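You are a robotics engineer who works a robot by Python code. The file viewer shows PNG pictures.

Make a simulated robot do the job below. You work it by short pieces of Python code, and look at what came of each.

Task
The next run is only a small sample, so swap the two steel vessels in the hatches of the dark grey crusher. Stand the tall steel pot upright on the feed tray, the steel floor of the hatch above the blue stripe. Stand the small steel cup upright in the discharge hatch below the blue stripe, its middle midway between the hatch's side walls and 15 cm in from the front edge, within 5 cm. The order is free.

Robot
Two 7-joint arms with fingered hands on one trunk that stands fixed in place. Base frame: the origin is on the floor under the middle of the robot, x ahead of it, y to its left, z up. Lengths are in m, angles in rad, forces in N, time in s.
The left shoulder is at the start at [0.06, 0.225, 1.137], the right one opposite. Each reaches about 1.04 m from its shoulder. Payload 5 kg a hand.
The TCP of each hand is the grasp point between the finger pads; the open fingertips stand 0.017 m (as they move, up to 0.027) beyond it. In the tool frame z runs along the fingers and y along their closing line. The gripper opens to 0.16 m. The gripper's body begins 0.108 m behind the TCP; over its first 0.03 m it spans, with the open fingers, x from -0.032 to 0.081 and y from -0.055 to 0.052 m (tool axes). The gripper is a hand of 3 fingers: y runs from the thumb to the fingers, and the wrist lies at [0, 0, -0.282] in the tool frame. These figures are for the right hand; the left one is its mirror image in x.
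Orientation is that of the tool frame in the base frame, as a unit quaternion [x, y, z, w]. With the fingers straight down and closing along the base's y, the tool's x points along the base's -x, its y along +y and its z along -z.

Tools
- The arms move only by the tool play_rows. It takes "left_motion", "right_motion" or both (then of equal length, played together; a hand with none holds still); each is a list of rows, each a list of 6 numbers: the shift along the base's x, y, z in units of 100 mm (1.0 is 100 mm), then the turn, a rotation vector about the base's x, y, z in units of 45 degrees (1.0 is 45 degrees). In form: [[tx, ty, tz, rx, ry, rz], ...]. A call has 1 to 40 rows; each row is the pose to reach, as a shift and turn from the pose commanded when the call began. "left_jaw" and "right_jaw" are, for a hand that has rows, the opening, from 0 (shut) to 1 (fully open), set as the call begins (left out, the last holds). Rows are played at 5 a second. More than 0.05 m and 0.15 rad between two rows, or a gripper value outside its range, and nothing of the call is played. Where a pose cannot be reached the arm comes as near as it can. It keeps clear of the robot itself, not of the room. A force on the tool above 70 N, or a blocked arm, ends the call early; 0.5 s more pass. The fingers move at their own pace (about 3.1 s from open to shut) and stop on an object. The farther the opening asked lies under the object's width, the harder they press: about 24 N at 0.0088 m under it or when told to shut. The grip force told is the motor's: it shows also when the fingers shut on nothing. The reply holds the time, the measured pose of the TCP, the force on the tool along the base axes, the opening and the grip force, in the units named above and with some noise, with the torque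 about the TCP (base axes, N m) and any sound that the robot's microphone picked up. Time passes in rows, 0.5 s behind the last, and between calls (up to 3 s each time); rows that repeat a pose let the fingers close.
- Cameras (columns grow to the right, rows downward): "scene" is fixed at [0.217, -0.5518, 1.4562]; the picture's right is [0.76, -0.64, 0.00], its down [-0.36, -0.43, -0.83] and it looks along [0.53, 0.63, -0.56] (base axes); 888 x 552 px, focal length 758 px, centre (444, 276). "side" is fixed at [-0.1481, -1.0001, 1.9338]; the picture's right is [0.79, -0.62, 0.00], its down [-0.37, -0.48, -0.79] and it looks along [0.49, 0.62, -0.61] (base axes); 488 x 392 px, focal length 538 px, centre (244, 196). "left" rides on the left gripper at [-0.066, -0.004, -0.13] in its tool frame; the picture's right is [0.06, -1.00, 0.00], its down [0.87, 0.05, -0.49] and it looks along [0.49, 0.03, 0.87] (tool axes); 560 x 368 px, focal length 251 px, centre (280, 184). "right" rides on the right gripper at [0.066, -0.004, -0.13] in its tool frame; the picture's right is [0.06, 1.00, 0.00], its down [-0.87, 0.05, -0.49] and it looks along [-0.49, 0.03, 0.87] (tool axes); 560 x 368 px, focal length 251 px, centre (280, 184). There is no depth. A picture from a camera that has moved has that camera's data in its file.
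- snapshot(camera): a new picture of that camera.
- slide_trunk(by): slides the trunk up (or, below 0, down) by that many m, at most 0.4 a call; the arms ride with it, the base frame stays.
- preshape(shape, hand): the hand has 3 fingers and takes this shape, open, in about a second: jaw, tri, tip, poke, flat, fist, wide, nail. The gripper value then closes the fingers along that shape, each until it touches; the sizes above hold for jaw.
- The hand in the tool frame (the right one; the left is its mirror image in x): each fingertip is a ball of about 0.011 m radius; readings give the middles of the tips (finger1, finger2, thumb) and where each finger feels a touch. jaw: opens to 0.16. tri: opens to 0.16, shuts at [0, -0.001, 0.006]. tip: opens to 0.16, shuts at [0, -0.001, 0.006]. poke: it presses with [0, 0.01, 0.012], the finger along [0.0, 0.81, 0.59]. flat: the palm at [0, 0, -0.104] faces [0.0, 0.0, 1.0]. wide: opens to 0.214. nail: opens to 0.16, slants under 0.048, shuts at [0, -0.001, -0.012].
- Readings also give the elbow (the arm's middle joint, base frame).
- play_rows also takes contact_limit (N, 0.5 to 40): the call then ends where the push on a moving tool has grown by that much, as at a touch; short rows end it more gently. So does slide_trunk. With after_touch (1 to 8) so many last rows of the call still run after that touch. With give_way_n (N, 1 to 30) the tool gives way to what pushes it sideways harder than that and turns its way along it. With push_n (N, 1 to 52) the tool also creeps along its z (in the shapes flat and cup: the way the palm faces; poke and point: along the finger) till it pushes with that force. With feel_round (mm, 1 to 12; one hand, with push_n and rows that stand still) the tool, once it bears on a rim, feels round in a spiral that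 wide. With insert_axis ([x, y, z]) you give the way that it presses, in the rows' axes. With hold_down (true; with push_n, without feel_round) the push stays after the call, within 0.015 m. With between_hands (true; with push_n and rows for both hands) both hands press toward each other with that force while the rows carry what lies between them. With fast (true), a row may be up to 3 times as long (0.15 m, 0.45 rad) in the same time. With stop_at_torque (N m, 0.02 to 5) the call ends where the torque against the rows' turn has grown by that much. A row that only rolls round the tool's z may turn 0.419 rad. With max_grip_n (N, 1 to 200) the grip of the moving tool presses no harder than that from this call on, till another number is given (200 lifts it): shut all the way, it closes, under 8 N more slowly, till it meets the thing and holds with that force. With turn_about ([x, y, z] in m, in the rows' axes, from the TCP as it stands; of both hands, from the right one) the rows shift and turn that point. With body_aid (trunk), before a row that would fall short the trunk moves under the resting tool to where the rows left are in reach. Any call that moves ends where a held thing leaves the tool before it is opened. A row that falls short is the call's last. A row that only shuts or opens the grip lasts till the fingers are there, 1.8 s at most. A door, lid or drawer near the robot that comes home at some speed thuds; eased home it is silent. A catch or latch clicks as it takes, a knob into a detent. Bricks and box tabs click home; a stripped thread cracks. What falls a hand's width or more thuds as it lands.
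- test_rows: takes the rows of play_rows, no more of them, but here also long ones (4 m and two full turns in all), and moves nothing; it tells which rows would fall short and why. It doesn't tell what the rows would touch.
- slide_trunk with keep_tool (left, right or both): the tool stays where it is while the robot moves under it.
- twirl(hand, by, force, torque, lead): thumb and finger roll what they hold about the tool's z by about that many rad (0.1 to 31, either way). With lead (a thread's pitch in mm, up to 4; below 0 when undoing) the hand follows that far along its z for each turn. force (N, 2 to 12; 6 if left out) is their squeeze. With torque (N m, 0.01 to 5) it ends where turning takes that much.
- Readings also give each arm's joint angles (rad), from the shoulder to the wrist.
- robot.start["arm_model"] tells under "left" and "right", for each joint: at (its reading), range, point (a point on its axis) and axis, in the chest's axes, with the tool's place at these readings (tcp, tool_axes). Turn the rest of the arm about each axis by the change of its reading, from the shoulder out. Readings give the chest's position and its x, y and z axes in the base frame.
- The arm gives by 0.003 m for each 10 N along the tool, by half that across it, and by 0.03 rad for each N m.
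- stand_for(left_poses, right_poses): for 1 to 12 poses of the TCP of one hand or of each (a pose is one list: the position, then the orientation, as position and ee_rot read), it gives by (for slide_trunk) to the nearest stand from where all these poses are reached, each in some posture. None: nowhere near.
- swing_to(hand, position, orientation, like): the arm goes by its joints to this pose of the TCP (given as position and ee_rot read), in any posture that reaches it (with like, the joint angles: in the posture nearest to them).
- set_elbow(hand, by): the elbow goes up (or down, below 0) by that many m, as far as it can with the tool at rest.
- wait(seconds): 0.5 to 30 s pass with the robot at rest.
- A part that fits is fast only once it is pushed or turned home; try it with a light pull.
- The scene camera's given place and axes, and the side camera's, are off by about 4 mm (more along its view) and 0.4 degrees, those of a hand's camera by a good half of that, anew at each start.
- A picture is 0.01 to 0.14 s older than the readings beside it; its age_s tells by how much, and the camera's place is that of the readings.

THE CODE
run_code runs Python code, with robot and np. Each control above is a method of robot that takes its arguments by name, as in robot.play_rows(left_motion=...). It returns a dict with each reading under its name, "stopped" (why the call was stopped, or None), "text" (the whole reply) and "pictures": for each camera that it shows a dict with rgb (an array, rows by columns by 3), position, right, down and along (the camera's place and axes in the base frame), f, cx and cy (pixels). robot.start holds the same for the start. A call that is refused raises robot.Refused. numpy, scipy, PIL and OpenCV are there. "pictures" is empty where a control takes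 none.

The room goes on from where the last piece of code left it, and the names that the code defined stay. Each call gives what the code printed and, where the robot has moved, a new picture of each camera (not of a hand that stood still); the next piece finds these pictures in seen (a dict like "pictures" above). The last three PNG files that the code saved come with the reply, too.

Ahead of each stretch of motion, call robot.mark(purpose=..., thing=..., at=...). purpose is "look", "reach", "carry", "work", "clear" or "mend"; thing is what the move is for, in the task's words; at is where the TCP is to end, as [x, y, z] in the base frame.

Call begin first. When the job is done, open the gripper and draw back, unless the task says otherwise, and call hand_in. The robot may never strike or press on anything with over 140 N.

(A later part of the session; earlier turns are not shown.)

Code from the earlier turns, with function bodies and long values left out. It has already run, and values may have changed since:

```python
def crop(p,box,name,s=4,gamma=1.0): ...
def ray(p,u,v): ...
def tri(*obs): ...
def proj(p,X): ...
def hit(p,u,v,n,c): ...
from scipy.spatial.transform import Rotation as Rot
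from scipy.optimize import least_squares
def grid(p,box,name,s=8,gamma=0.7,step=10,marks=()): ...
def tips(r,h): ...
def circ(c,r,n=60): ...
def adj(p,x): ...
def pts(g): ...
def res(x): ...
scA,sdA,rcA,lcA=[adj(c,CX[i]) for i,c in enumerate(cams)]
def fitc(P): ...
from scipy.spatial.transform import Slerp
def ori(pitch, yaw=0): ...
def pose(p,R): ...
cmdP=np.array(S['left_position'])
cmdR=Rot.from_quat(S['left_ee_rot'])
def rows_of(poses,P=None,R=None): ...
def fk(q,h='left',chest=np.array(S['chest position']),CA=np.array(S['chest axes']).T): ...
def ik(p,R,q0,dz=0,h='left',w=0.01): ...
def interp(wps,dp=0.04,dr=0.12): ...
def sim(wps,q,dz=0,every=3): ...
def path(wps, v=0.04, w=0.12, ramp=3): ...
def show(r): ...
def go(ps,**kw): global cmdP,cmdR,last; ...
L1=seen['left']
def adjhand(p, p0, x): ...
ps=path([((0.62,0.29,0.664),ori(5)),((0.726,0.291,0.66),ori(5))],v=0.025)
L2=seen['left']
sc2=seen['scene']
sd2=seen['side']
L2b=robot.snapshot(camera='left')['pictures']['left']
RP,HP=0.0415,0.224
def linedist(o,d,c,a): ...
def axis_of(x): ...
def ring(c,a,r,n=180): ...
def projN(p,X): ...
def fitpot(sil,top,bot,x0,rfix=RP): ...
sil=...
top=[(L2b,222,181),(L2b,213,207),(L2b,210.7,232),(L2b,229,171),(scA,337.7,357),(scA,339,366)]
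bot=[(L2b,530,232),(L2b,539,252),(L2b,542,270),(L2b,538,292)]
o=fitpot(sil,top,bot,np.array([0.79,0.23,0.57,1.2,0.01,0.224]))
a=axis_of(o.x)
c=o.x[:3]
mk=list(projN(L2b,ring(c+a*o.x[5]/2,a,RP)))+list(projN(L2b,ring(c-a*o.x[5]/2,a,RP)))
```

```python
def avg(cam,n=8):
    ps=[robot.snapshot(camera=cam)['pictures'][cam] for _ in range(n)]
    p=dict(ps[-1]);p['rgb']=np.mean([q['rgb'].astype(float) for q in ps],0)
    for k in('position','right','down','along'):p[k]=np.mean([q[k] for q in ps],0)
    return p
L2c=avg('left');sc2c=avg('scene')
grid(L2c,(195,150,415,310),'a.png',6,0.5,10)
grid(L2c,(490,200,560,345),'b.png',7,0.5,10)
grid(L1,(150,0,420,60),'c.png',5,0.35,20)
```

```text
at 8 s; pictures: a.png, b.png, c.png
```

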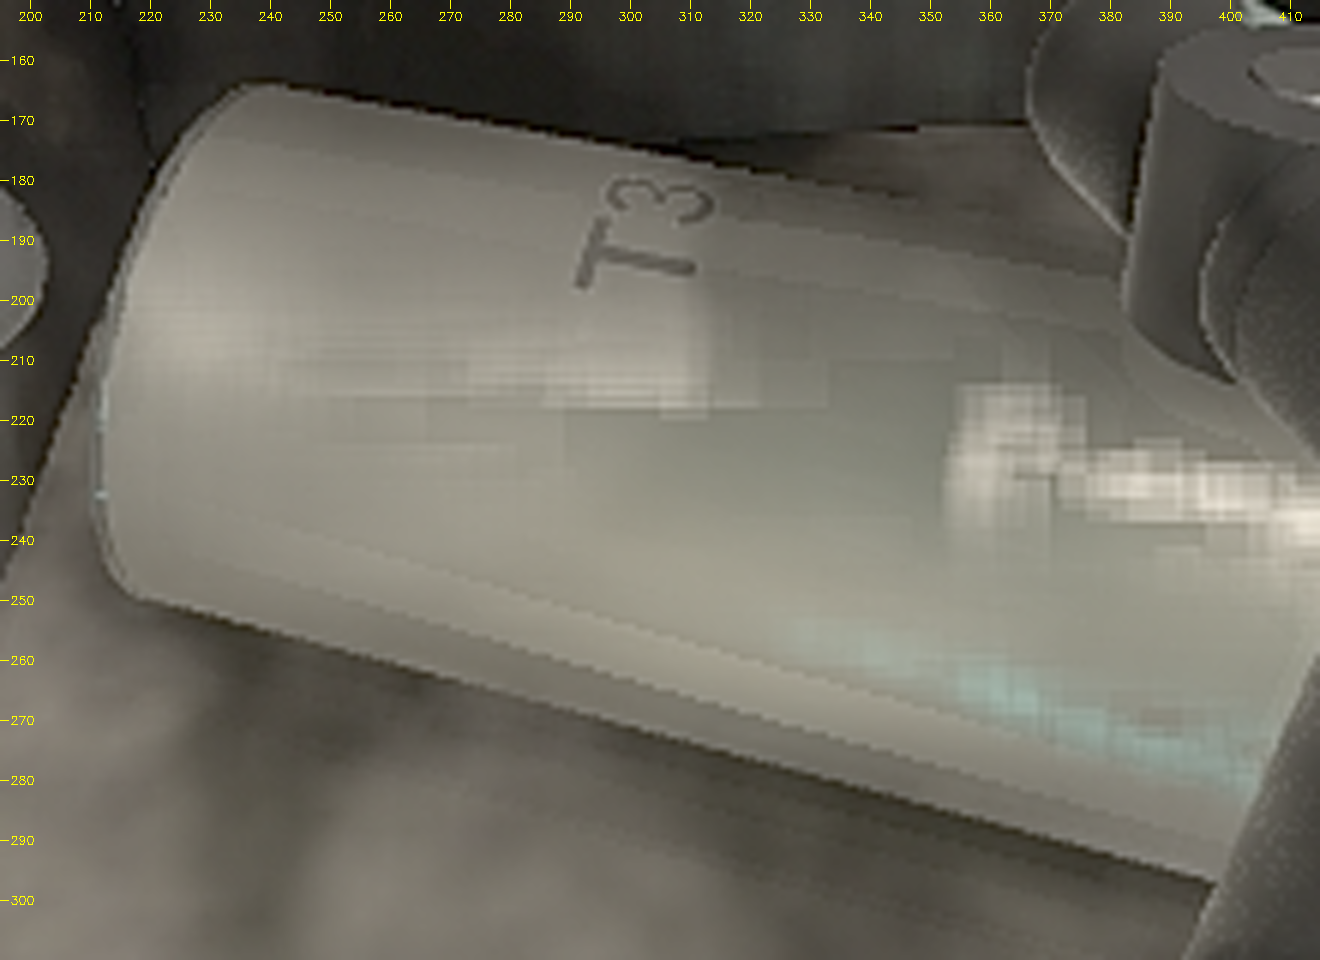

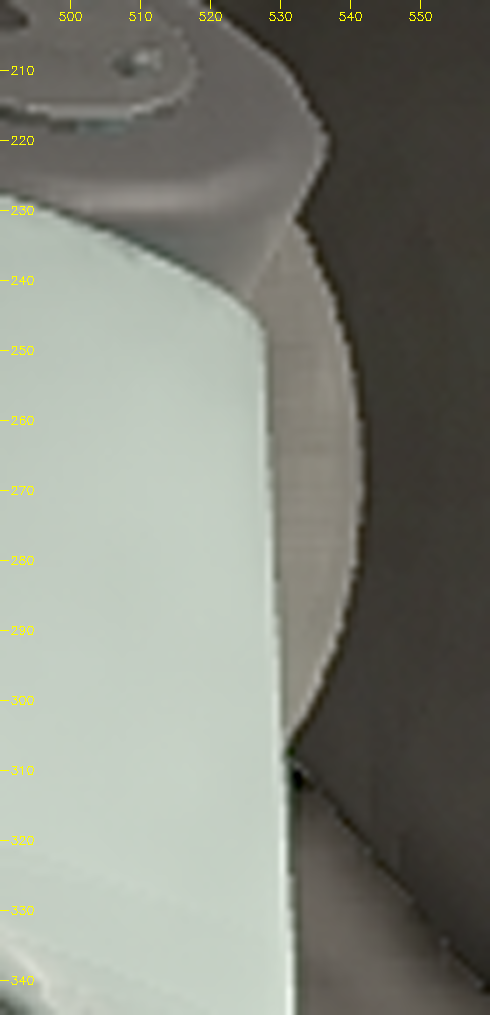

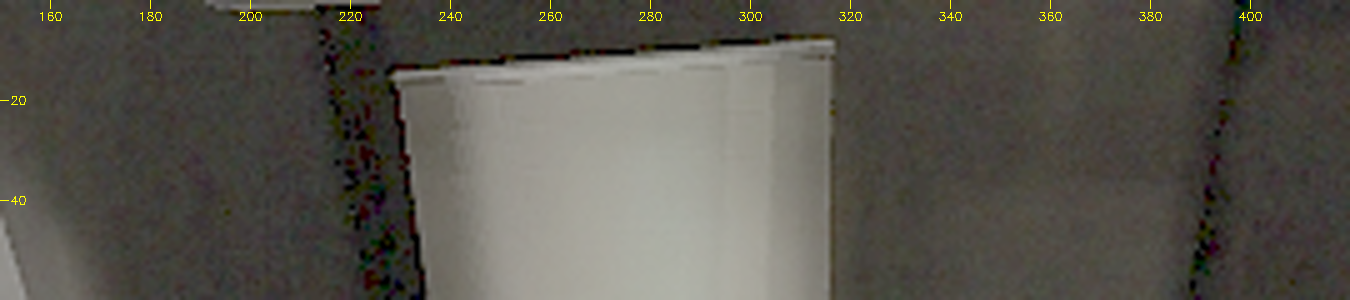

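```python
sil=[(L2c,245,163.7),(L2c,280,170.3),(L2c,310,176.2),(L2c,345,182.9),(L2c,222,250.5),(L2c,262,261.3),(L2c,330,279.3),(L2c,396,297),(scA,351,392),(scA,366.5,423)]
top=[(L2c,220.5,180),(L2c,212.5,204),(L2c,210.3,232),(L2c,229,168),(scA,337.7,357),(scA,339,366)]
bot=[(L2c,532.5,231.5),(L2c,539.7,250),(L2c,541.8,268),(L2c,538.7,290),(L2c,531.5,306)]
o=fitpot(sil,top,bot,np.array([0.76,0.23,0.575,1.3,0.05,0.224]))
print(o.x,np.round(o.fun,1));pa=axis_of(o.x);pcn=o.x[:3];print('top',pcn+pa*o.x[5]/2,'bot',pcn-pa*o.x[5]/2,np.degrees(o.x[3:5]))
print('floor right edge',[hit(L2c,u,v,(0,0,1),0.528) for u,v in[(533,309.5),(558,340)]],'left',[hit(L2c,u,v,(0,0,1),0.528) for u,v in[(196,247),(212,202)]])
# hatch corner from both views to check the floor height
print('back corner line', [hit(L2c,u,v,(0,0,1),0.528) for u,v in[(340,171.7),(362,170.6)]])
print('T3',tri((L1,292.5,87.5),(scA,326,349)))
grid(L2c,(0,0,560,368),'a.png',2,0.35,40)
```

```text
[0.7547 0.2343 0.5776 1.298  0.107  0.2198] [-0.  -0.  -0.3 -0.4 -0.7 -0.6 -0.6 -0.4  1.6  0.6  0.6  0.2  0.8  0.1
  0.7  0.4  0.3  0.1  0.2  0.5  0.8 -1.3]
top [0.7842 0.3395 0.5893] bot [0.7253 0.1291 0.5658] [74.3679  6.1286]
floor right edge [array([0.7104, 0.0946, 0.528 ]), array([0.6877, 0.0952, 0.528 ])] left [array([0.7913, 0.3915, 0.528 ]), array([0.8712, 0.3916, 0.528 ])]
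back corner line [array([0.932 , 0.2051, 0.528 ]), array([0.9319, 0.1714, 0.528 ])]
T3 (array([0.6818, 0.2764, 0.6909]), [[-0.5, -0.6], [0.1, 0.5]])
at 8 s; pictures: a.png
```

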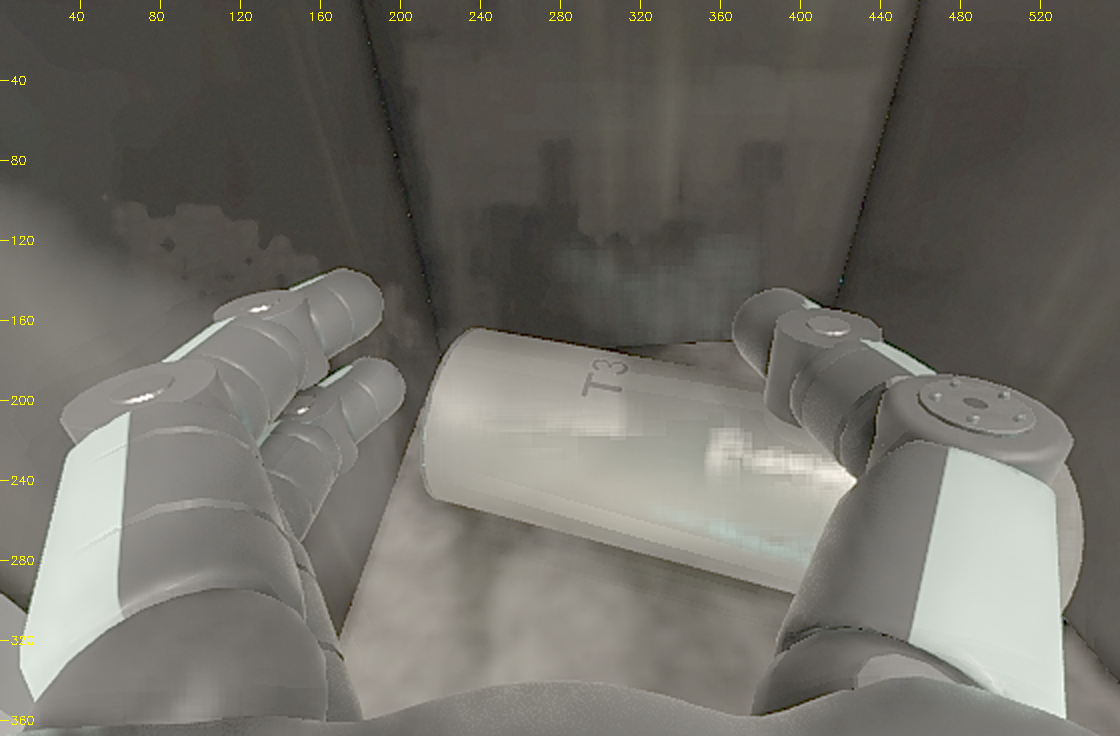

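```python
ZF=0.528;ZT=0.785;YL=0.382;YR=0.101;XF=0.6335
def handspheres(w):
    yt=w/2+0.011;Sx=[]
    for xs,sg in(((0.015,-0.015),1),((0.0,),-1)):
        for x in xs:
            yk=min(yt+0.002,0.5*yt+0.038)
            ch=[((x,sg*yt,0.006),0.011),((x,sg*(yt+.002),-0.02),0.015),((x,sg*yk,-0.062),0.018),((x,sg*0.04,-0.115),0.017)]
            for (a,ra),(b,rb) in zip(ch[:-1],ch[1:]):
                for t in(0,.33,.66):Sx.append((*(np.array(a)*(1-t)+np.array(b)*t),ra*(1-t)+rb*t))
    nf=len(Sx)
    for x in(-.02,.02):
        for y in(-.042,0,.042):
            for z in(-.119,-.136,-.152):Sx.append((x,y,z,.015))
    Sx.append((-.068,-.004,-.137,.026))
    for z in(-.17,-.19,-.21,-.23,-.25):Sx.append((0,0,z,.038))
    Sx.append((0,0,-.282,.06))
    return np.array(Sx)
def wall_d(X,box):
    yl,yr,zb,zt=box;out={}
    for n,m in(('left',yl-X[:,1]),('right',X[:,1]-yr),('floor',X[:,2]-zb),('top',zt-X[:,2])):
        dx=XF-X[:,0]
        out[n]=np.where(dx>0,np.where(m>0,np.hypot(dx,m),dx),m)
    return out
DIS=(YL,YR,ZF,ZT);FEED=(-0.058,-0.388,0.857,1.31)
def clear(p,R,w,box=DIS,pot=None,held=None):
    Sx=handspheres(w);X=np.array(p)+R.apply(Sx[:,:3]);r=Sx[:,3]
    o={k:(v-r).min() for k,v in wall_d(X,box).items()}
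    if pot is not None:
        c,a,rad,h=pot;t=(X-c)@a;dr=np.linalg.norm(X-c-np.outer(t,a),axis=1)-rad;dz=np.abs(t)-h/2
        o['pot']=(np.where((dr>0)&(dz>0),np.hypot(dr,dz),np.maximum(dr,dz))-r).min()
    if held is not None:
        H=np.array(p)+R.apply(held)
        for k,v in wall_d(H,box).items():o['h_'+k]=v.min()
    return {k:round(float(v),3) for k,v in o.items()}
def frame(theta,pa):
    h=np.cross(pa,[0,0,1]);h/=np.linalg.norm(h);n=np.cross(h,pa)
    t=np.radians(theta);z=np.cos(t)*h-np.sin(t)*n;x=-pa;y=np.cross(z,x)
    return Rot.from_matrix(np.c_[x,y,z])
POT=(pcn,pa,RP,HP)
for th in(42,45,48,50,52):
    R=frame(th,pa)
    for d in(-0.016,-0.012,-0.008):
        p=pcn+0.003*pa+R.apply([0,-0.004,d])
        print(th,d,np.round(p,3),clear(p,R,0.098,pot=POT))
```

```text
42 -0.016 [0.746 0.238 0.591] {'left': 0.036, 'right': 0.108, 'floor': 0.003, 'top': 0.03, 'pot': 0.004}
42 -0.012 [0.749 0.238 0.589] {'left': 0.036, 'right': 0.107, 'floor': -0.0, 'top': 0.03, 'pot': 0.004}
42 -0.008 [0.752 0.237 0.586] {'left': 0.037, 'right': 0.107, 'floor': -0.003, 'top': 0.029, 'pot': 0.004}
45 -0.016 [0.747 0.238 0.592] {'left': 0.038, 'right': 0.106, 'floor': 0.005, 'top': 0.019, 'pot': 0.004}
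45 -0.012 [0.75  0.238 0.589] {'left': 0.038, 'right': 0.105, 'floor': 0.002, 'top': 0.019, 'pot': 0.004}
45 -0.008 [0.753 0.237 0.586] {'left': 0.039, 'right': 0.105, 'floor': -0.001, 'top': 0.018, 'pot': 0.004}
48 -0.016 [0.748 0.238 0.592] {'left': 0.04, 'right': 0.104, 'floor': 0.007, 'top': 0.007, 'pot': 0.004}
48 -0.012 [0.75  0.237 0.589] {'left': 0.04, 'right': 0.103, 'floor': 0.004, 'top': 0.006, 'pot': 0.004}
48 -0.008 [0.753 0.237 0.586] {'left': 0.041, 'right': 0.103, 'floor': 0.002, 'top': 0.006, 'pot': 0.004}
50 -0.016 [0.748 0.238 0.593] {'left': 0.041, 'right': 0.102, 'floor': 0.009, 'top': -0.001, 'pot': 0.004}
50 -0.012 [0.751 0.237 0.59 ] {'left': 0.042, 'right': 0.102, 'floor': 0.006, 'top': -0.002, 'pot': 0.004}
50 -0.008 [0.753 0.237 0.587] {'left': 0.042, 'right': 0.101, 'floor': 0.003, 'top': -0.002, 'pot': 0.004}
52 -0.016 [0.749 0.237 0.593] {'left': 0.043, 'right': 0.101, 'floor': 0.011, 'top': -0.009, 'pot': 0.004}
52 -0.012 [0.751 0.237 0.59 ] {'left': 0.043, 'right': 0.1, 'floor': 0.008, 'top': -0.01, 'pot': 0.004}
52 -0.008 [0.754 0.237 0.587] {'left': 0.044, 'right': 0.1, 'floor': 0.005, 'top': -0.01, 'pot': 0.004}
at 8 s; pictures: none, as the robot has not moved
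```

```python
Rg=frame(45,pa);Pg=pcn+0.003*pa+Rg.apply([0,-0.004,-0.013])
Rpre=frame(37,pa);Ppre=Pg+np.array([-0.052,0.014,0.030])
Rmid=Slerp([0,1],Rot.concatenate([cmdR,Rpre]))(0.4)
ps=path([((0.685,0.268,0.66),Rmid),(Ppre,Rpre)],v=0.02,w=0.13,ramp=2)
q=np.array(last['left_joint angles'])
for p,R in ps+interp([(Ppre,Rpre),(Pg,Rg)],0.012):
    q,e,P=ik(p,R,q)
    print(np.round(p,3),clear(p,R,0.1,pot=POT),np.round(q,2),round(e,3),np.round(P[3],2))
print(robot.test_rows(left_motion=rows_of(ps+interp([(Ppre,Rpre),(Pg,Rg)],0.012)))['text'])
```

```text
[0.72  0.288 0.66 ] {'left': 0.013, 'right': 0.106, 'floor': 0.101, 'top': 0.034, 'pot': 0.028} [ 0.14  1.66 -0.4   1.57  0.54 -1.95  2.3 ] 0.0 [0.45 0.27 1.05]
[0.708 0.283 0.66 ] {'left': 0.018, 'right': 0.1, 'floor': 0.096, 'top': 0.036, 'pot': 0.035} [ 0.15  1.62 -0.37  1.65  0.53 -1.93  2.36] 0.0 [0.45 0.27 1.06]
[0.697 0.277 0.66 ] {'left': 0.024, 'right': 0.096, 'floor': 0.09, 'top': 0.039, 'pot': 0.042} [ 0.15  1.58 -0.33  1.71  0.51 -1.9   2.42] 0.0 [0.45 0.28 1.07]
[0.689 0.273 0.66 ] {'left': 0.03, 'right': 0.093, 'floor': 0.084, 'top': 0.04, 'pot': 0.048} [ 0.15  1.55 -0.31  1.77  0.49 -1.85  2.47] 0.0 [0.46 0.28 1.09]
[0.685 0.269 0.66 ] {'left': 0.035, 'right': 0.093, 'floor': 0.079, 'top': 0.038, 'pot': 0.051} [ 0.15  1.51 -0.29  1.8   0.45 -1.78  2.53] 0.0 [0.46 0.29 1.1 ]
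[0.685 0.266 0.659] {'left': 0.04, 'right': 0.094, 'floor': 0.074, 'top': 0.034, 'pot': 0.051} [ 0.15  1.48 -0.27  1.83  0.41 -1.69  2.59] 0.0 [0.46 0.29 1.11]
[0.685 0.263 0.657] {'left': 0.046, 'right': 0.096, 'floor': 0.069, 'top': 0.031, 'pot': 0.05} [ 0.16  1.45 -0.26  1.84  0.36 -1.6   2.64] 0.0 [0.46 0.3  1.12]
[0.686 0.26  0.653] {'left': 0.052, 'right': 0.099, 'floor': 0.062, 'top': 0.029, 'pot': 0.05} [ 0.17  1.42 -0.24  1.85  0.3  -1.51  2.71] 0.0 [0.46 0.3  1.13]
[0.687 0.257 0.647] {'left': 0.054, 'right': 0.104, 'floor': 0.054, 'top': 0.029, 'pot': 0.048} [ 0.18  1.4  -0.23  1.84  0.23 -1.42  2.77] 0.0 [0.45 0.31 1.14]
[0.688 0.255 0.641] {'left': 0.046, 'right': 0.109, 'floor': 0.046, 'top': 0.031, 'pot': 0.046} [ 0.21  1.38 -0.21  1.82  0.16 -1.32  2.85] 0.0 [0.45 0.32 1.14]
[0.691 0.253 0.633] {'left': 0.038, 'right': 0.114, 'floor': 0.039, 'top': 0.032, 'pot': 0.044} [ 0.23  1.37 -0.19  1.8   0.07 -1.22  2.92] 0.0 [0.45 0.33 1.14]
[0.695 0.252 0.624] {'left': 0.03, 'right': 0.12, 'floor': 0.031, 'top': 0.033, 'pot': 0.041} [ 0.27  1.37 -0.16  1.76 -0.02 -1.12  3.  ] 0.0 [0.44 0.35 1.14]
[0.697 0.252 0.62 ] {'left': 0.025, 'right': 0.123, 'floor': 0.027, 'top': 0.032, 'pot': 0.037} [ 0.32  1.36 -0.11  1.74 -0.08 -1.06  3.  ] 0.0 [0.44 0.36 1.14]
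[0.706 0.249 0.615] {'left': 0.024, 'right': 0.121, 'floor': 0.023, 'top': 0.029, 'pot': 0.029} [ 0.3   1.37 -0.12  1.71 -0.07 -1.    3.  ] 0.0 [0.44 0.35 1.14]
[0.714 0.247 0.61 ] {'left': 0.026, 'right': 0.118, 'floor': 0.019, 'top': 0.03, 'pot': 0.023} [ 0.28  1.38 -0.13  1.67 -0.07 -0.94  2.99] 0.0 [0.44 0.35 1.13]
[0.723 0.245 0.605] {'left': 0.029, 'right': 0.115, 'floor': 0.015, 'top': 0.032, 'pot': 0.017} [ 0.26  1.39 -0.14  1.63 -0.07 -0.89  2.99] 0.0 [0.45 0.34 1.13]
[0.732 0.242 0.6  ] {'left': 0.032, 'right': 0.112, 'floor': 0.01, 'top': 0.033, 'pot': 0.014} [ 0.24  1.4  -0.14  1.59 -0.07 -0.83  2.98] 0.0 [0.45 0.33 1.13]
[0.74  0.24  0.595] {'left': 0.035, 'right': 0.109, 'floor': 0.006, 'top': 0.025, 'pot': 0.009} [ 0.22  1.41 -0.15  1.55 -0.07 -0.76  2.98] 0.0 [0.45 0.32 1.13]
[0.749 0.238 0.59 ] {'left': 0.038, 'right': 0.105, 'floor': 0.002, 'top': 0.019, 'pot': 0.005} [ 0.2   1.43 -0.16  1.5  -0.07 -0.7   2.97] 0.0 [0.45 0.31 1.13]
every row is in reach
left fingertips at the last pose, as now bent (base frame): [[0.713, 0.267, 0.541], [0.705, 0.238, 0.538], [0.794, 0.219, 0.631]]
at 8 s; pictures: scene, side
```

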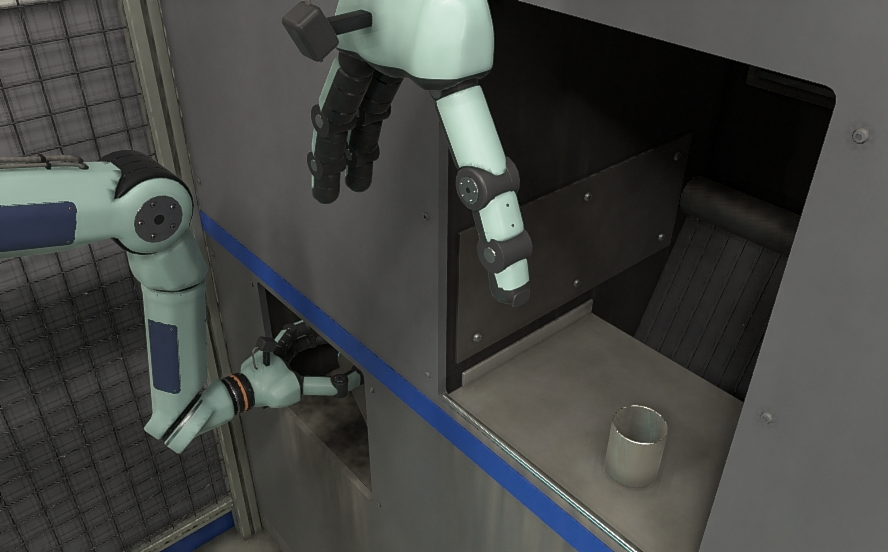

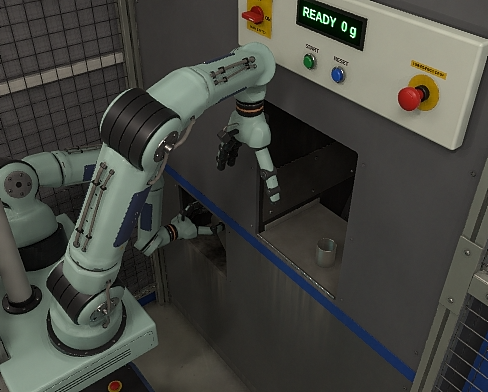

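```python
robot.mark(purpose='mend',thing='tall steel pot',at=[float(x) for x in Ppre])
r=go(ps,left_jaw=0.625)
```

```text
clock: 11.3
left_position: [0.6951, 0.2506, 0.6213]
left_ee_rot: [-0.522, 0.727, -0.322, 0.309]
left_ft_force: [-0.1, -0.5, 0.4]
left_ft_torque: [0.0, 0.0, 0.04]
left_opening: 0.0987
left_finger_force: 0.0
left_shape: jaw
left_fingertips: [[-0.0151, 0.0608, 0.0059], [0.0151, 0.0604, 0.0062], [-0.0001, -0.0619, 0.0053]]
left_joint angles: [0.538, 1.368, 0.141, 1.752, -0.058, -0.979, 2.658]
left_elbow: [0.4099, 0.4257, 1.1103]
right_position: [0.4942, -0.1952, 1.1991]
right_ee_rot: [0.001, 1.0, 0.0, -0.002]
right_ft_force: [-0.1, 1.3, 0.4]
right_ft_torque: [0.03, 0.02, -0.03]
right_opening: 0.16
right_finger_force: 0.1
right_shape: jaw
right_fingertips: [[0.0152, 0.0902, 0.0063], [-0.0151, 0.0908, 0.0054], [-0.0001, -0.0931, 0.005]]
right_joint angles: [-0.133, 0.183, 0.213, 1.723, -0.869, 1.649, -1.623]
right_elbow: [0.1689, -0.3374, 1.5088]
left joints allow a turn about the tool's z of: [6.283, -2.269]
trunk travel left (down, up): [-0.525, 0.065]
chest position: [0.0004, 0.0019, 1.14]
chest axes: [[1.0, 0.0, -0.0011], [0.0, 1.0, -0.0019], [0.0011, 0.0019, 1.0]]
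at 11 s; pictures: scene, left, side
```

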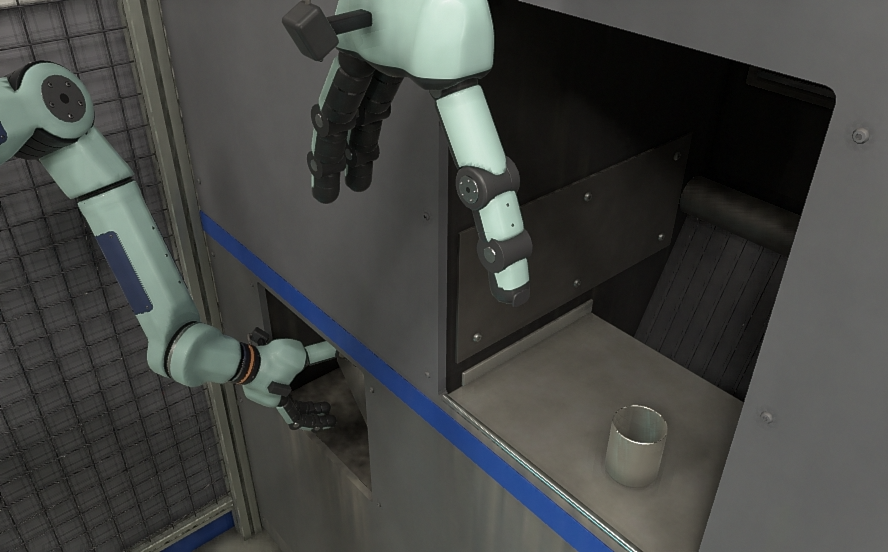

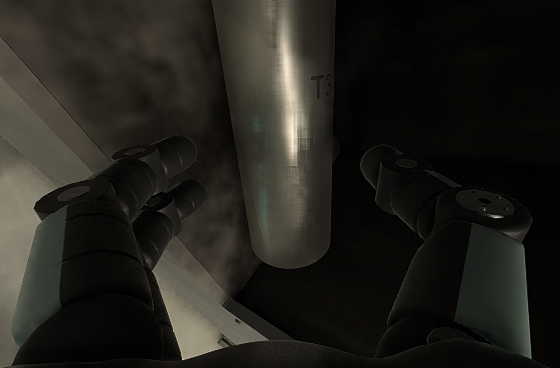

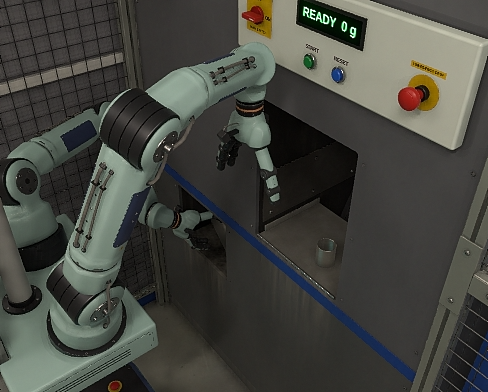

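```python
L3=avg('left')
mk=list(projN(L3,ring(pcn+pa*HP/2,pa,RP)))+list(projN(L3,ring(pcn-pa*HP/2,pa,RP)))+list(projN(L3,ring(pcn,pa,RP)))
grid(L3,(160,0,400,368),'a.png',4,0.45,10,mk)
grid(L3,(0,0,560,368),'b.png',2,0.4,20)
```

```text
at 11 s; pictures: a.png, b.png
```

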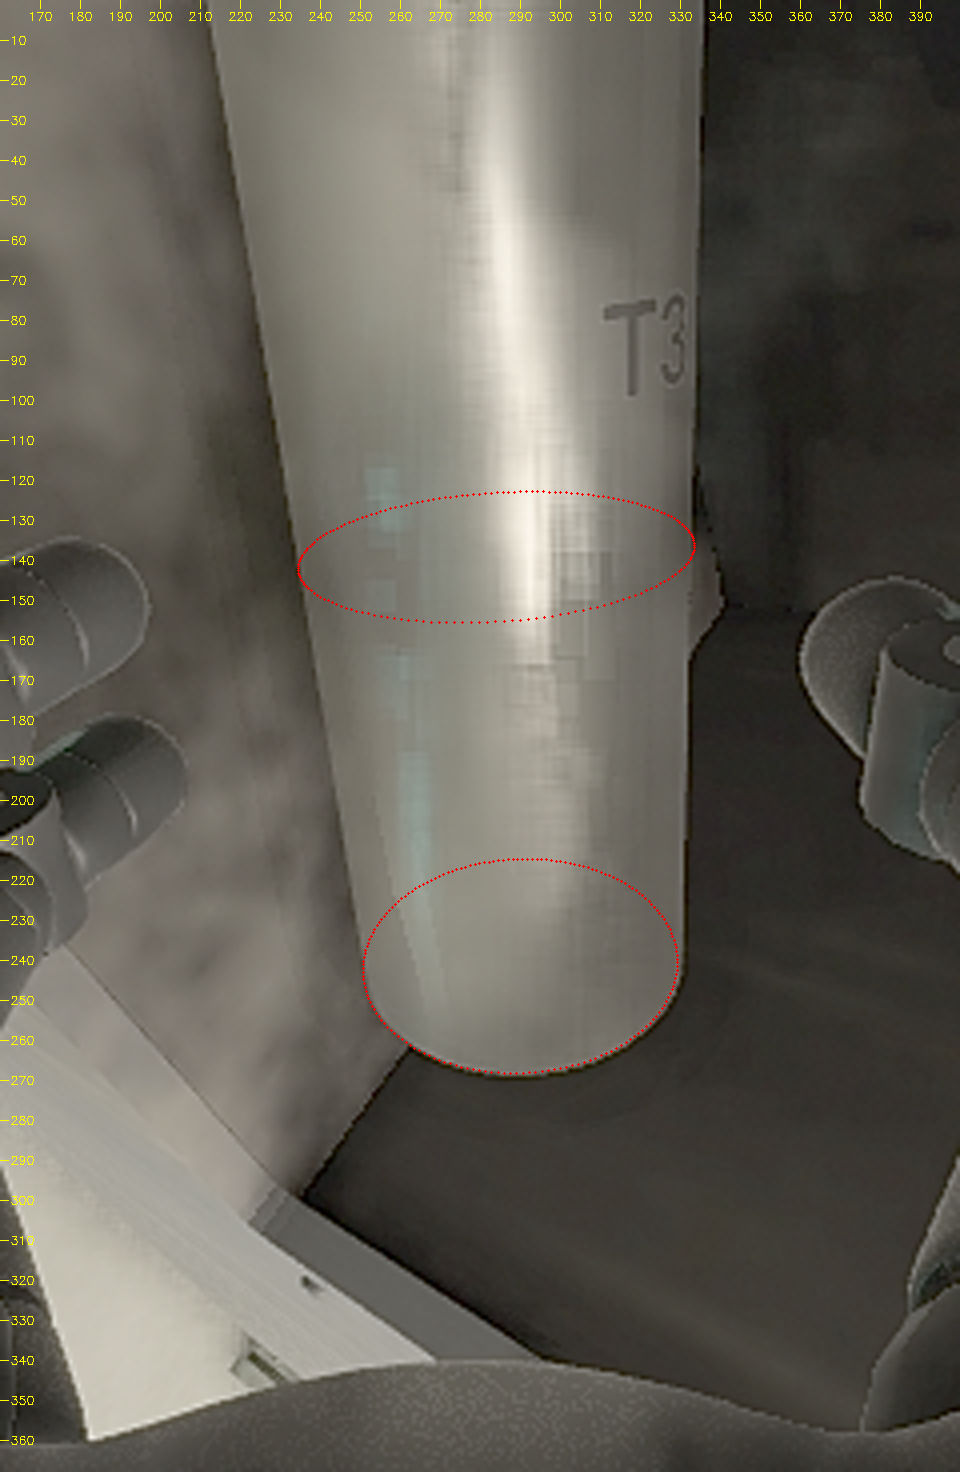

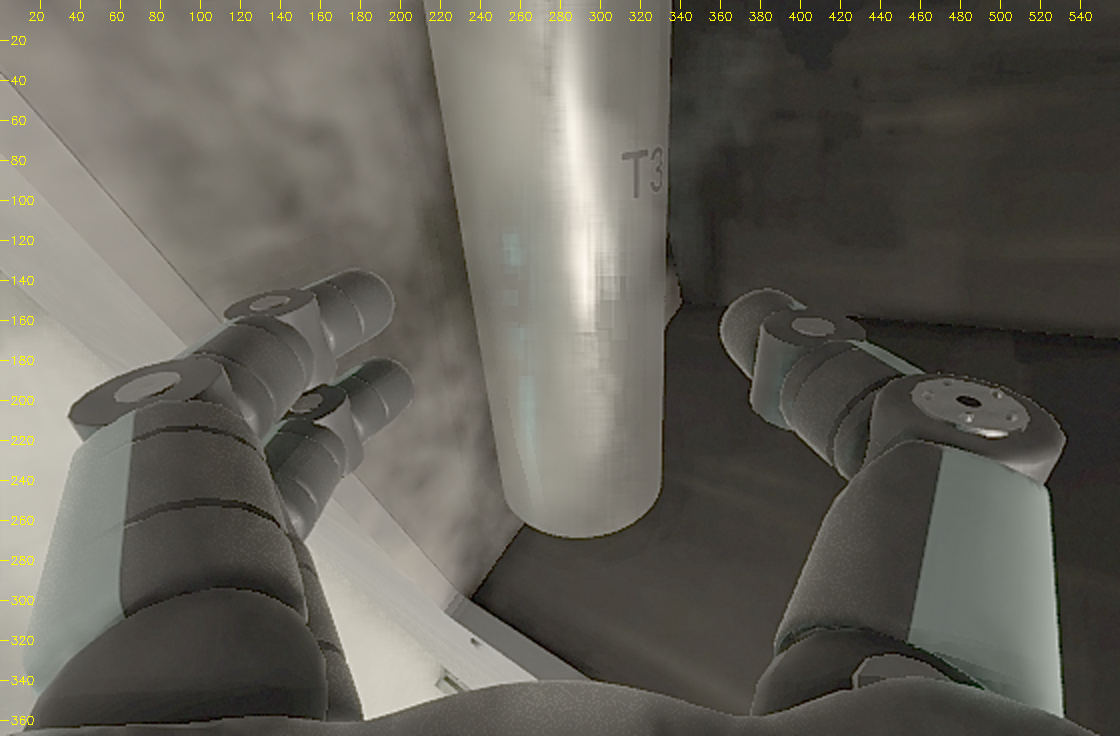

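```python
sil2=sil+[(L3,213,10),(L3,227.7,100),(L3,243.5,200),(L3,335.5,10),(L3,334,100),(L3,331.5,200)]
bot2=bot+[(L3,254,252),(L3,270,265.5),(L3,290,269),(L3,310,265),(L3,326,253)]
o=fitpot(sil2,top,bot2,o.x)
print(o.x,np.round(o.fun,1));pa=axis_of(o.x);pcn=o.x[:3];HPm=o.x[5];POT=(pcn,pa,RP,HP)
print('RB corner',hit(L3,222,306,(1,0,0),XF),'back corner',hit(L3,341,151,(1,0,0),0.932))
Rg=frame(45.5,pa);Pg=pcn+0.003*pa+Rg.apply([0,-0.004,-0.0125])
print(Pg,clear(Pg,Rg,0.099,pot=POT))
ps=path([(Pg,Rg)],v=0.008,w=0.03,ramp=2)
print([clear(p,R,0.099,pot=POT) for p,R in ps][-4:])
robot.mark(purpose='mend',thing='tall steel pot',at=[float(x) for x in Pg])
r=go(ps,contact_limit=4)
```

```text
[0.7544 0.2343 0.5776 1.298  0.1069 0.2198] [ 0.1  0.  -0.2 -0.3 -0.9 -0.7 -0.7 -0.6  1.4  0.4  0.2 -0.   0.1 -2.1
 -0.8  0.4  0.6  0.2  0.9  0.1  0.8  0.3  0.1  0.4  0.7  1.1  1.5  0.2
  1.5  2.   2.1  1.6 -1.3]
RB corner [0.6335 0.1418 0.5581] back corner [0.932  0.0914 0.5262]
[0.7492 0.2375 0.5896] {'left': 0.039, 'right': 0.105, 'floor': 0.003, 'top': 0.017, 'pot': 0.004}
[{'left': 0.032, 'right': 0.111, 'floor': 0.01, 'top': 0.031, 'pot': 0.013}, {'left': 0.035, 'right': 0.109, 'floor': 0.007, 'top': 0.025, 'pot': 0.009}, {'left': 0.037, 'right': 0.106, 'floor': 0.004, 'top': 0.02, 'pot': 0.006}, {'left': 0.039, 'right': 0.105, 'floor': 0.003, 'top': 0.017, 'pot': 0.004}]
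clock: 14.3
left_position: [0.7481, 0.2356, 0.5871]
left_ee_rot: [-0.543, 0.749, -0.269, 0.268]
left_ft_force: [0.0, -0.1, -0.3]
left_ft_torque: [0.0, 0.01, -0.01]
left_opening: 0.0987
left_finger_force: 0.1
left_shape: jaw
left_fingertips: [[-0.0151, 0.0608, 0.0059], [0.0151, 0.0604, 0.0062], [-0.0001, -0.0619, 0.0053]]
left_joint angles: [0.401, 1.422, 0.119, 1.51, 0.077, -0.651, 2.515]
left_elbow: [0.433, 0.3737, 1.1027]
right_position: [0.4945, -0.1952, 1.1988]
right_ee_rot: [0.001, 1.0, -0.001, -0.002]
right_ft_force: [0.6, 0.0, -0.8]
right_ft_torque: [0.01, 0.0, -0.01]
right_opening: 0.16
right_finger_force: 0.0
right_shape: jaw
right_fingertips: [[0.0152, 0.0902, 0.0063], [-0.0151, 0.0908, 0.0054], [-0.0001, -0.0931, 0.005]]
right_joint angles: [-0.134, 0.182, 0.215, 1.717, -0.873, 1.656, -1.627]
right_elbow: [0.169, -0.3366, 1.5047]
left joints allow a turn about the tool's z of: [6.283, -2.269]
trunk travel left (down, up): [-0.525, 0.065]
chest position: [0.0014, 0.0018, 1.1378]
chest axes: [[1.0, 0.0, -0.0013], [0.0, 1.0, -0.0018], [0.0013, 0.0018, 1.0]]
at 14 s; pictures: scene, left, side
```

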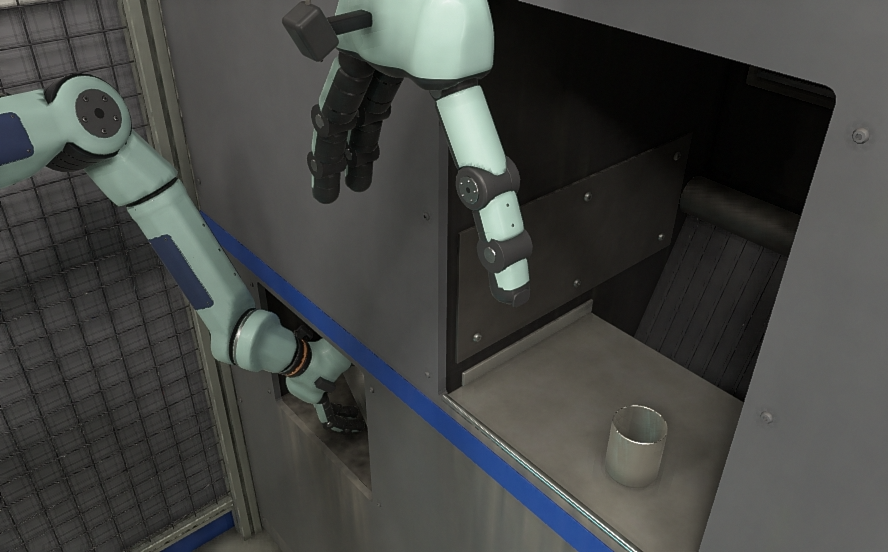

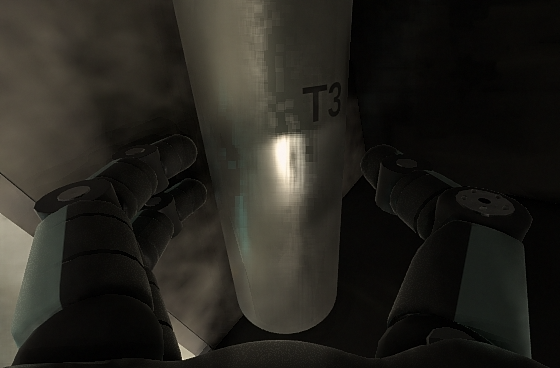

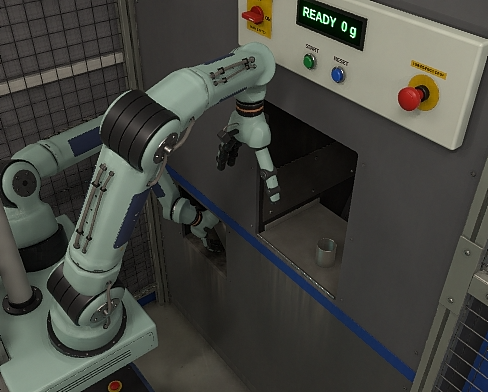

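```python
L4=avg('left',4)
Rm=Rot.from_quat(last['left_ee_rot']);Pm=np.array(last['left_position'])
print('pot in tool',Rm.inv().apply(pcn-Pm),Rm.inv().apply(pa),tips(last,'left'))
mk=list(projN(L4,ring(pcn-pa*HPm/2,pa,RP)))+list(projN(L4,ring(pcn,pa,RP)))
grid(L4,(100,0,460,368),'a.png',3,0.45,20,mk)
```

```text
pot in tool [0.0006 0.002  0.0113] [-1.      0.001   0.0027] [[0.7155 0.2655 0.5424]
 [0.708  0.2365 0.5391]
 [0.7932 0.2187 0.6263]]
at 14 s; pictures: a.png
```

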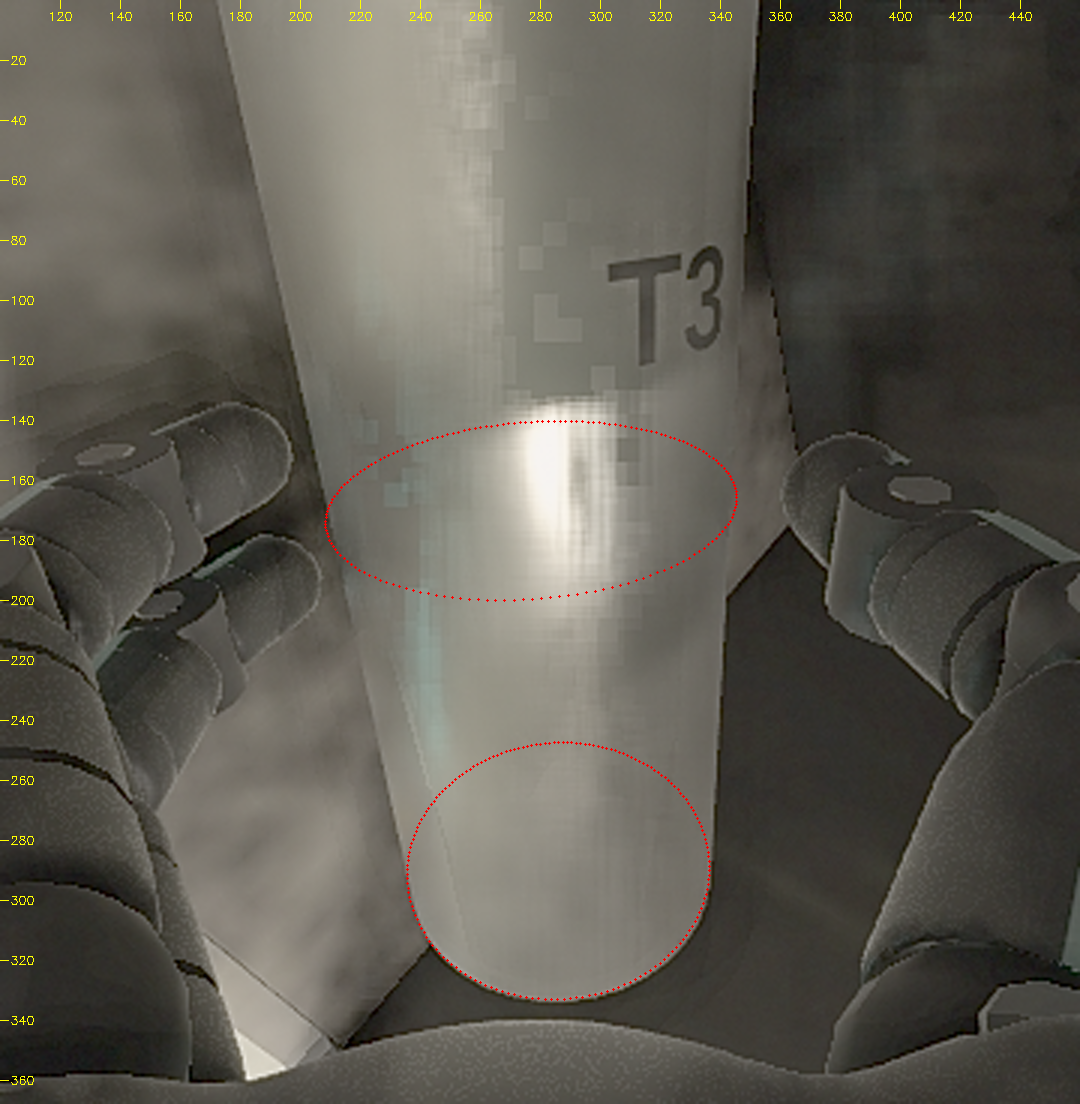

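```python
Pc=cmdP+cmdR.apply([0,0.0005,0.004])
robot.mark(purpose='mend',thing='tall steel pot',at=[float(x) for x in Pc])
r=go([(Pc,cmdR)]*4,left_jaw=0.0)
```

```text
clock: 15.5
left_position: [0.7494, 0.2354, 0.5839]
left_ee_rot: [-0.544, 0.748, -0.269, 0.268]
left_ft_force: [-1.5, -0.3, -0.4]
left_mean force: [-0.19, 0.06, -0.28]
left_ft_torque: [-0.01, -0.02, 0.03]
left_opening: 0.0796
left_finger_force: 16.8
left_shape: jaw
left_fingertips: [[-0.0147, 0.0489, 0.0059], [0.0151, 0.0491, 0.0055], [0.0004, -0.0536, 0.0049]]
left_touch: [[-0.0151, 0.0397, 0.0078], [0.0155, 0.0403, 0.0071], [0.0, -0.0425, 0.0083]]
left_joint angles: [0.401, 1.431, 0.119, 1.496, 0.075, -0.646, 2.513]
left_elbow: [0.4323, 0.3745, 1.0997]
right_position: [0.4945, -0.1952, 1.1988]
right_ee_rot: [0.001, 1.0, -0.001, -0.002]
right_ft_force: [-0.8, 0.0, -0.6]
right_mean force: [-0.08, -0.26, -0.03]
right_ft_torque: [0.0, 0.02, 0.01]
right_opening: 0.16
right_finger_force: 0.1
right_shape: jaw
right_fingertips: [[0.0152, 0.0902, 0.0063], [-0.0151, 0.0908, 0.0054], [-0.0001, -0.0931, 0.005]]
right_joint angles: [-0.134, 0.182, 0.215, 1.717, -0.873, 1.656, -1.627]
right_elbow: [0.169, -0.3366, 1.5047]
left joints allow a turn about the tool's z of: [6.283, -2.269]
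trunk travel left (down, up): [-0.525, 0.065]
chest position: [0.0014, 0.0018, 1.1378]
chest axes: [[1.0, 0.0, -0.0013], [0.0, 1.0, -0.0018], [0.0013, 0.0018, 1.0]]
at 15 s; pictures: scene, left, side
```

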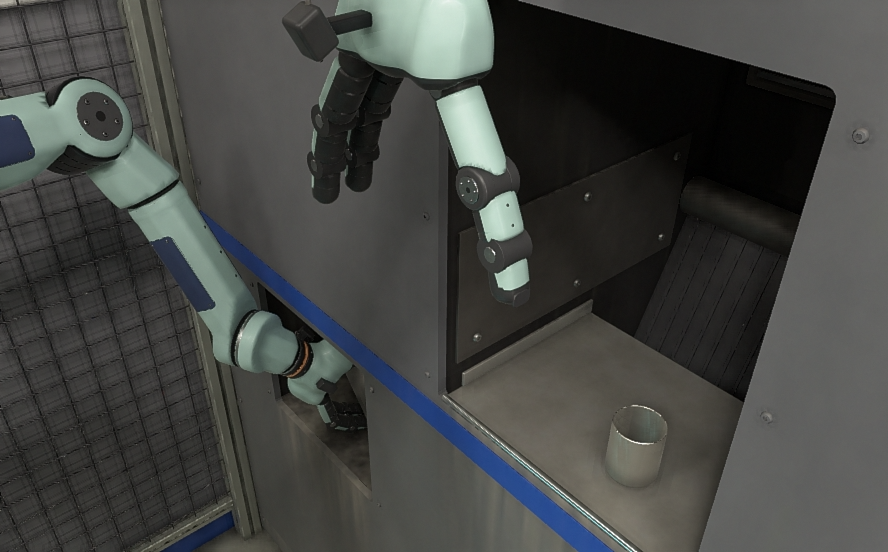

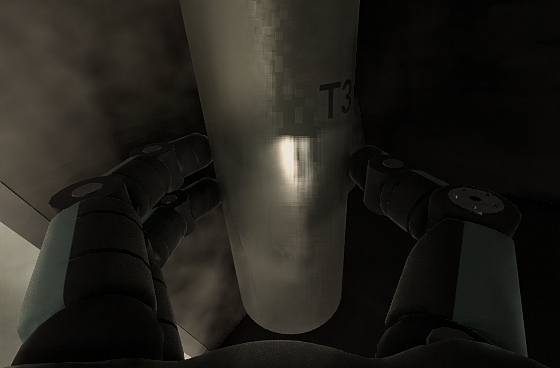

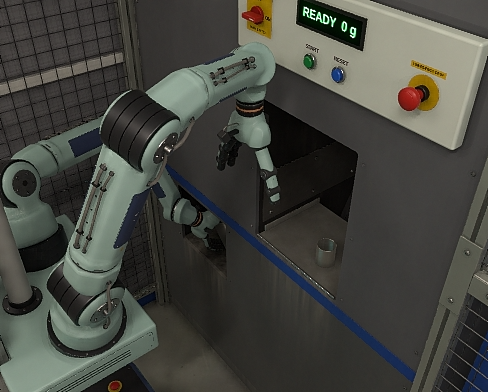

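```python
L5=avg('left',6)
def edge(p,u0,v0,du,dv,n=8):
    from scipy.ndimage import map_coordinates,gaussian_filter
    g=gaussian_filter(np.sqrt(np.asarray(p['rgb'],float).mean(2)+2),0.7)
    t=np.linspace(-n,n,8*n+1);val=map_coordinates(g,[v0+t*dv-.5,u0+t*du-.5],order=1)
    i=np.argmax(np.abs(np.gradient(val)));return (p,u0+t[i]*du,v0+t[i]*dv)
def toolcam(p,r):
    R=Rot.from_quat(r['left_ee_rot']).inv();q=dict(p)
    q['position']=R.apply(np.array(p['position'])-r['left_position'])
    for k in('right','down','along'):q[k]=R.apply(p[k])
    return q
def held_fit(p,r,sil,bot):
    T=toolcam(p,r)
    def f(x):
        c=x[:3];a=np.array([-1,x[3],x[4]]);a/=np.linalg.norm(a);res=[]
        for _,u,v in sil:
            o,d=ray(T,u,v);res.append((linedist(o,d,c,a)-RP)*1000)
        Rg=np.array(ring(c,a,RP,2000))
        for _,u,v in bot:res.append(np.linalg.norm(projN(T,Rg)-[u,v],axis=1).min())
        return res
    o=least_squares(f,[0.11,0.001,0.012,0.01,0.01],diff_step=1e-2,x_scale=[.001,.001,.001,.01,.01]);return o
def measure(p,r,name='a.png'):
    s=[edge(p,*a,1,0) for a in[(182,10),(192,50),(203,100),(228,230),(238,280),(360,10),(357,50),(346,220),(343,270)]]
    b=[edge(p,290+50*np.sin(t),290+43*np.cos(t),np.sin(t),np.cos(t),6) for t in(-1.1,-.6,0,.6,1.1)]
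    o=held_fit(p,r,s,b);x=o.x
    print('base',x[:3],'tilt',x[3:],'axis at TCP',x[1]+x[3]*x[0],x[2]+x[4]*x[0],np.round(o.fun,1))
    grid(p,(100,0,460,368),name,3,0.45,20,[a[1:] for a in s+b]);return x
hx=measure(L5,last)
```

```text
base [ 0.1108 -0.0024  0.011 ] tilt [0.0064 0.0377] axis at TCP -0.00169897741570976 0.015191355189784034 [ 0.1 -0.2  0.   0.2 -0.3 -0.1  0.2 -0.2 -0.2  0.   0.2  0.2  0.2  0.2]
at 15 s; pictures: a.png
```

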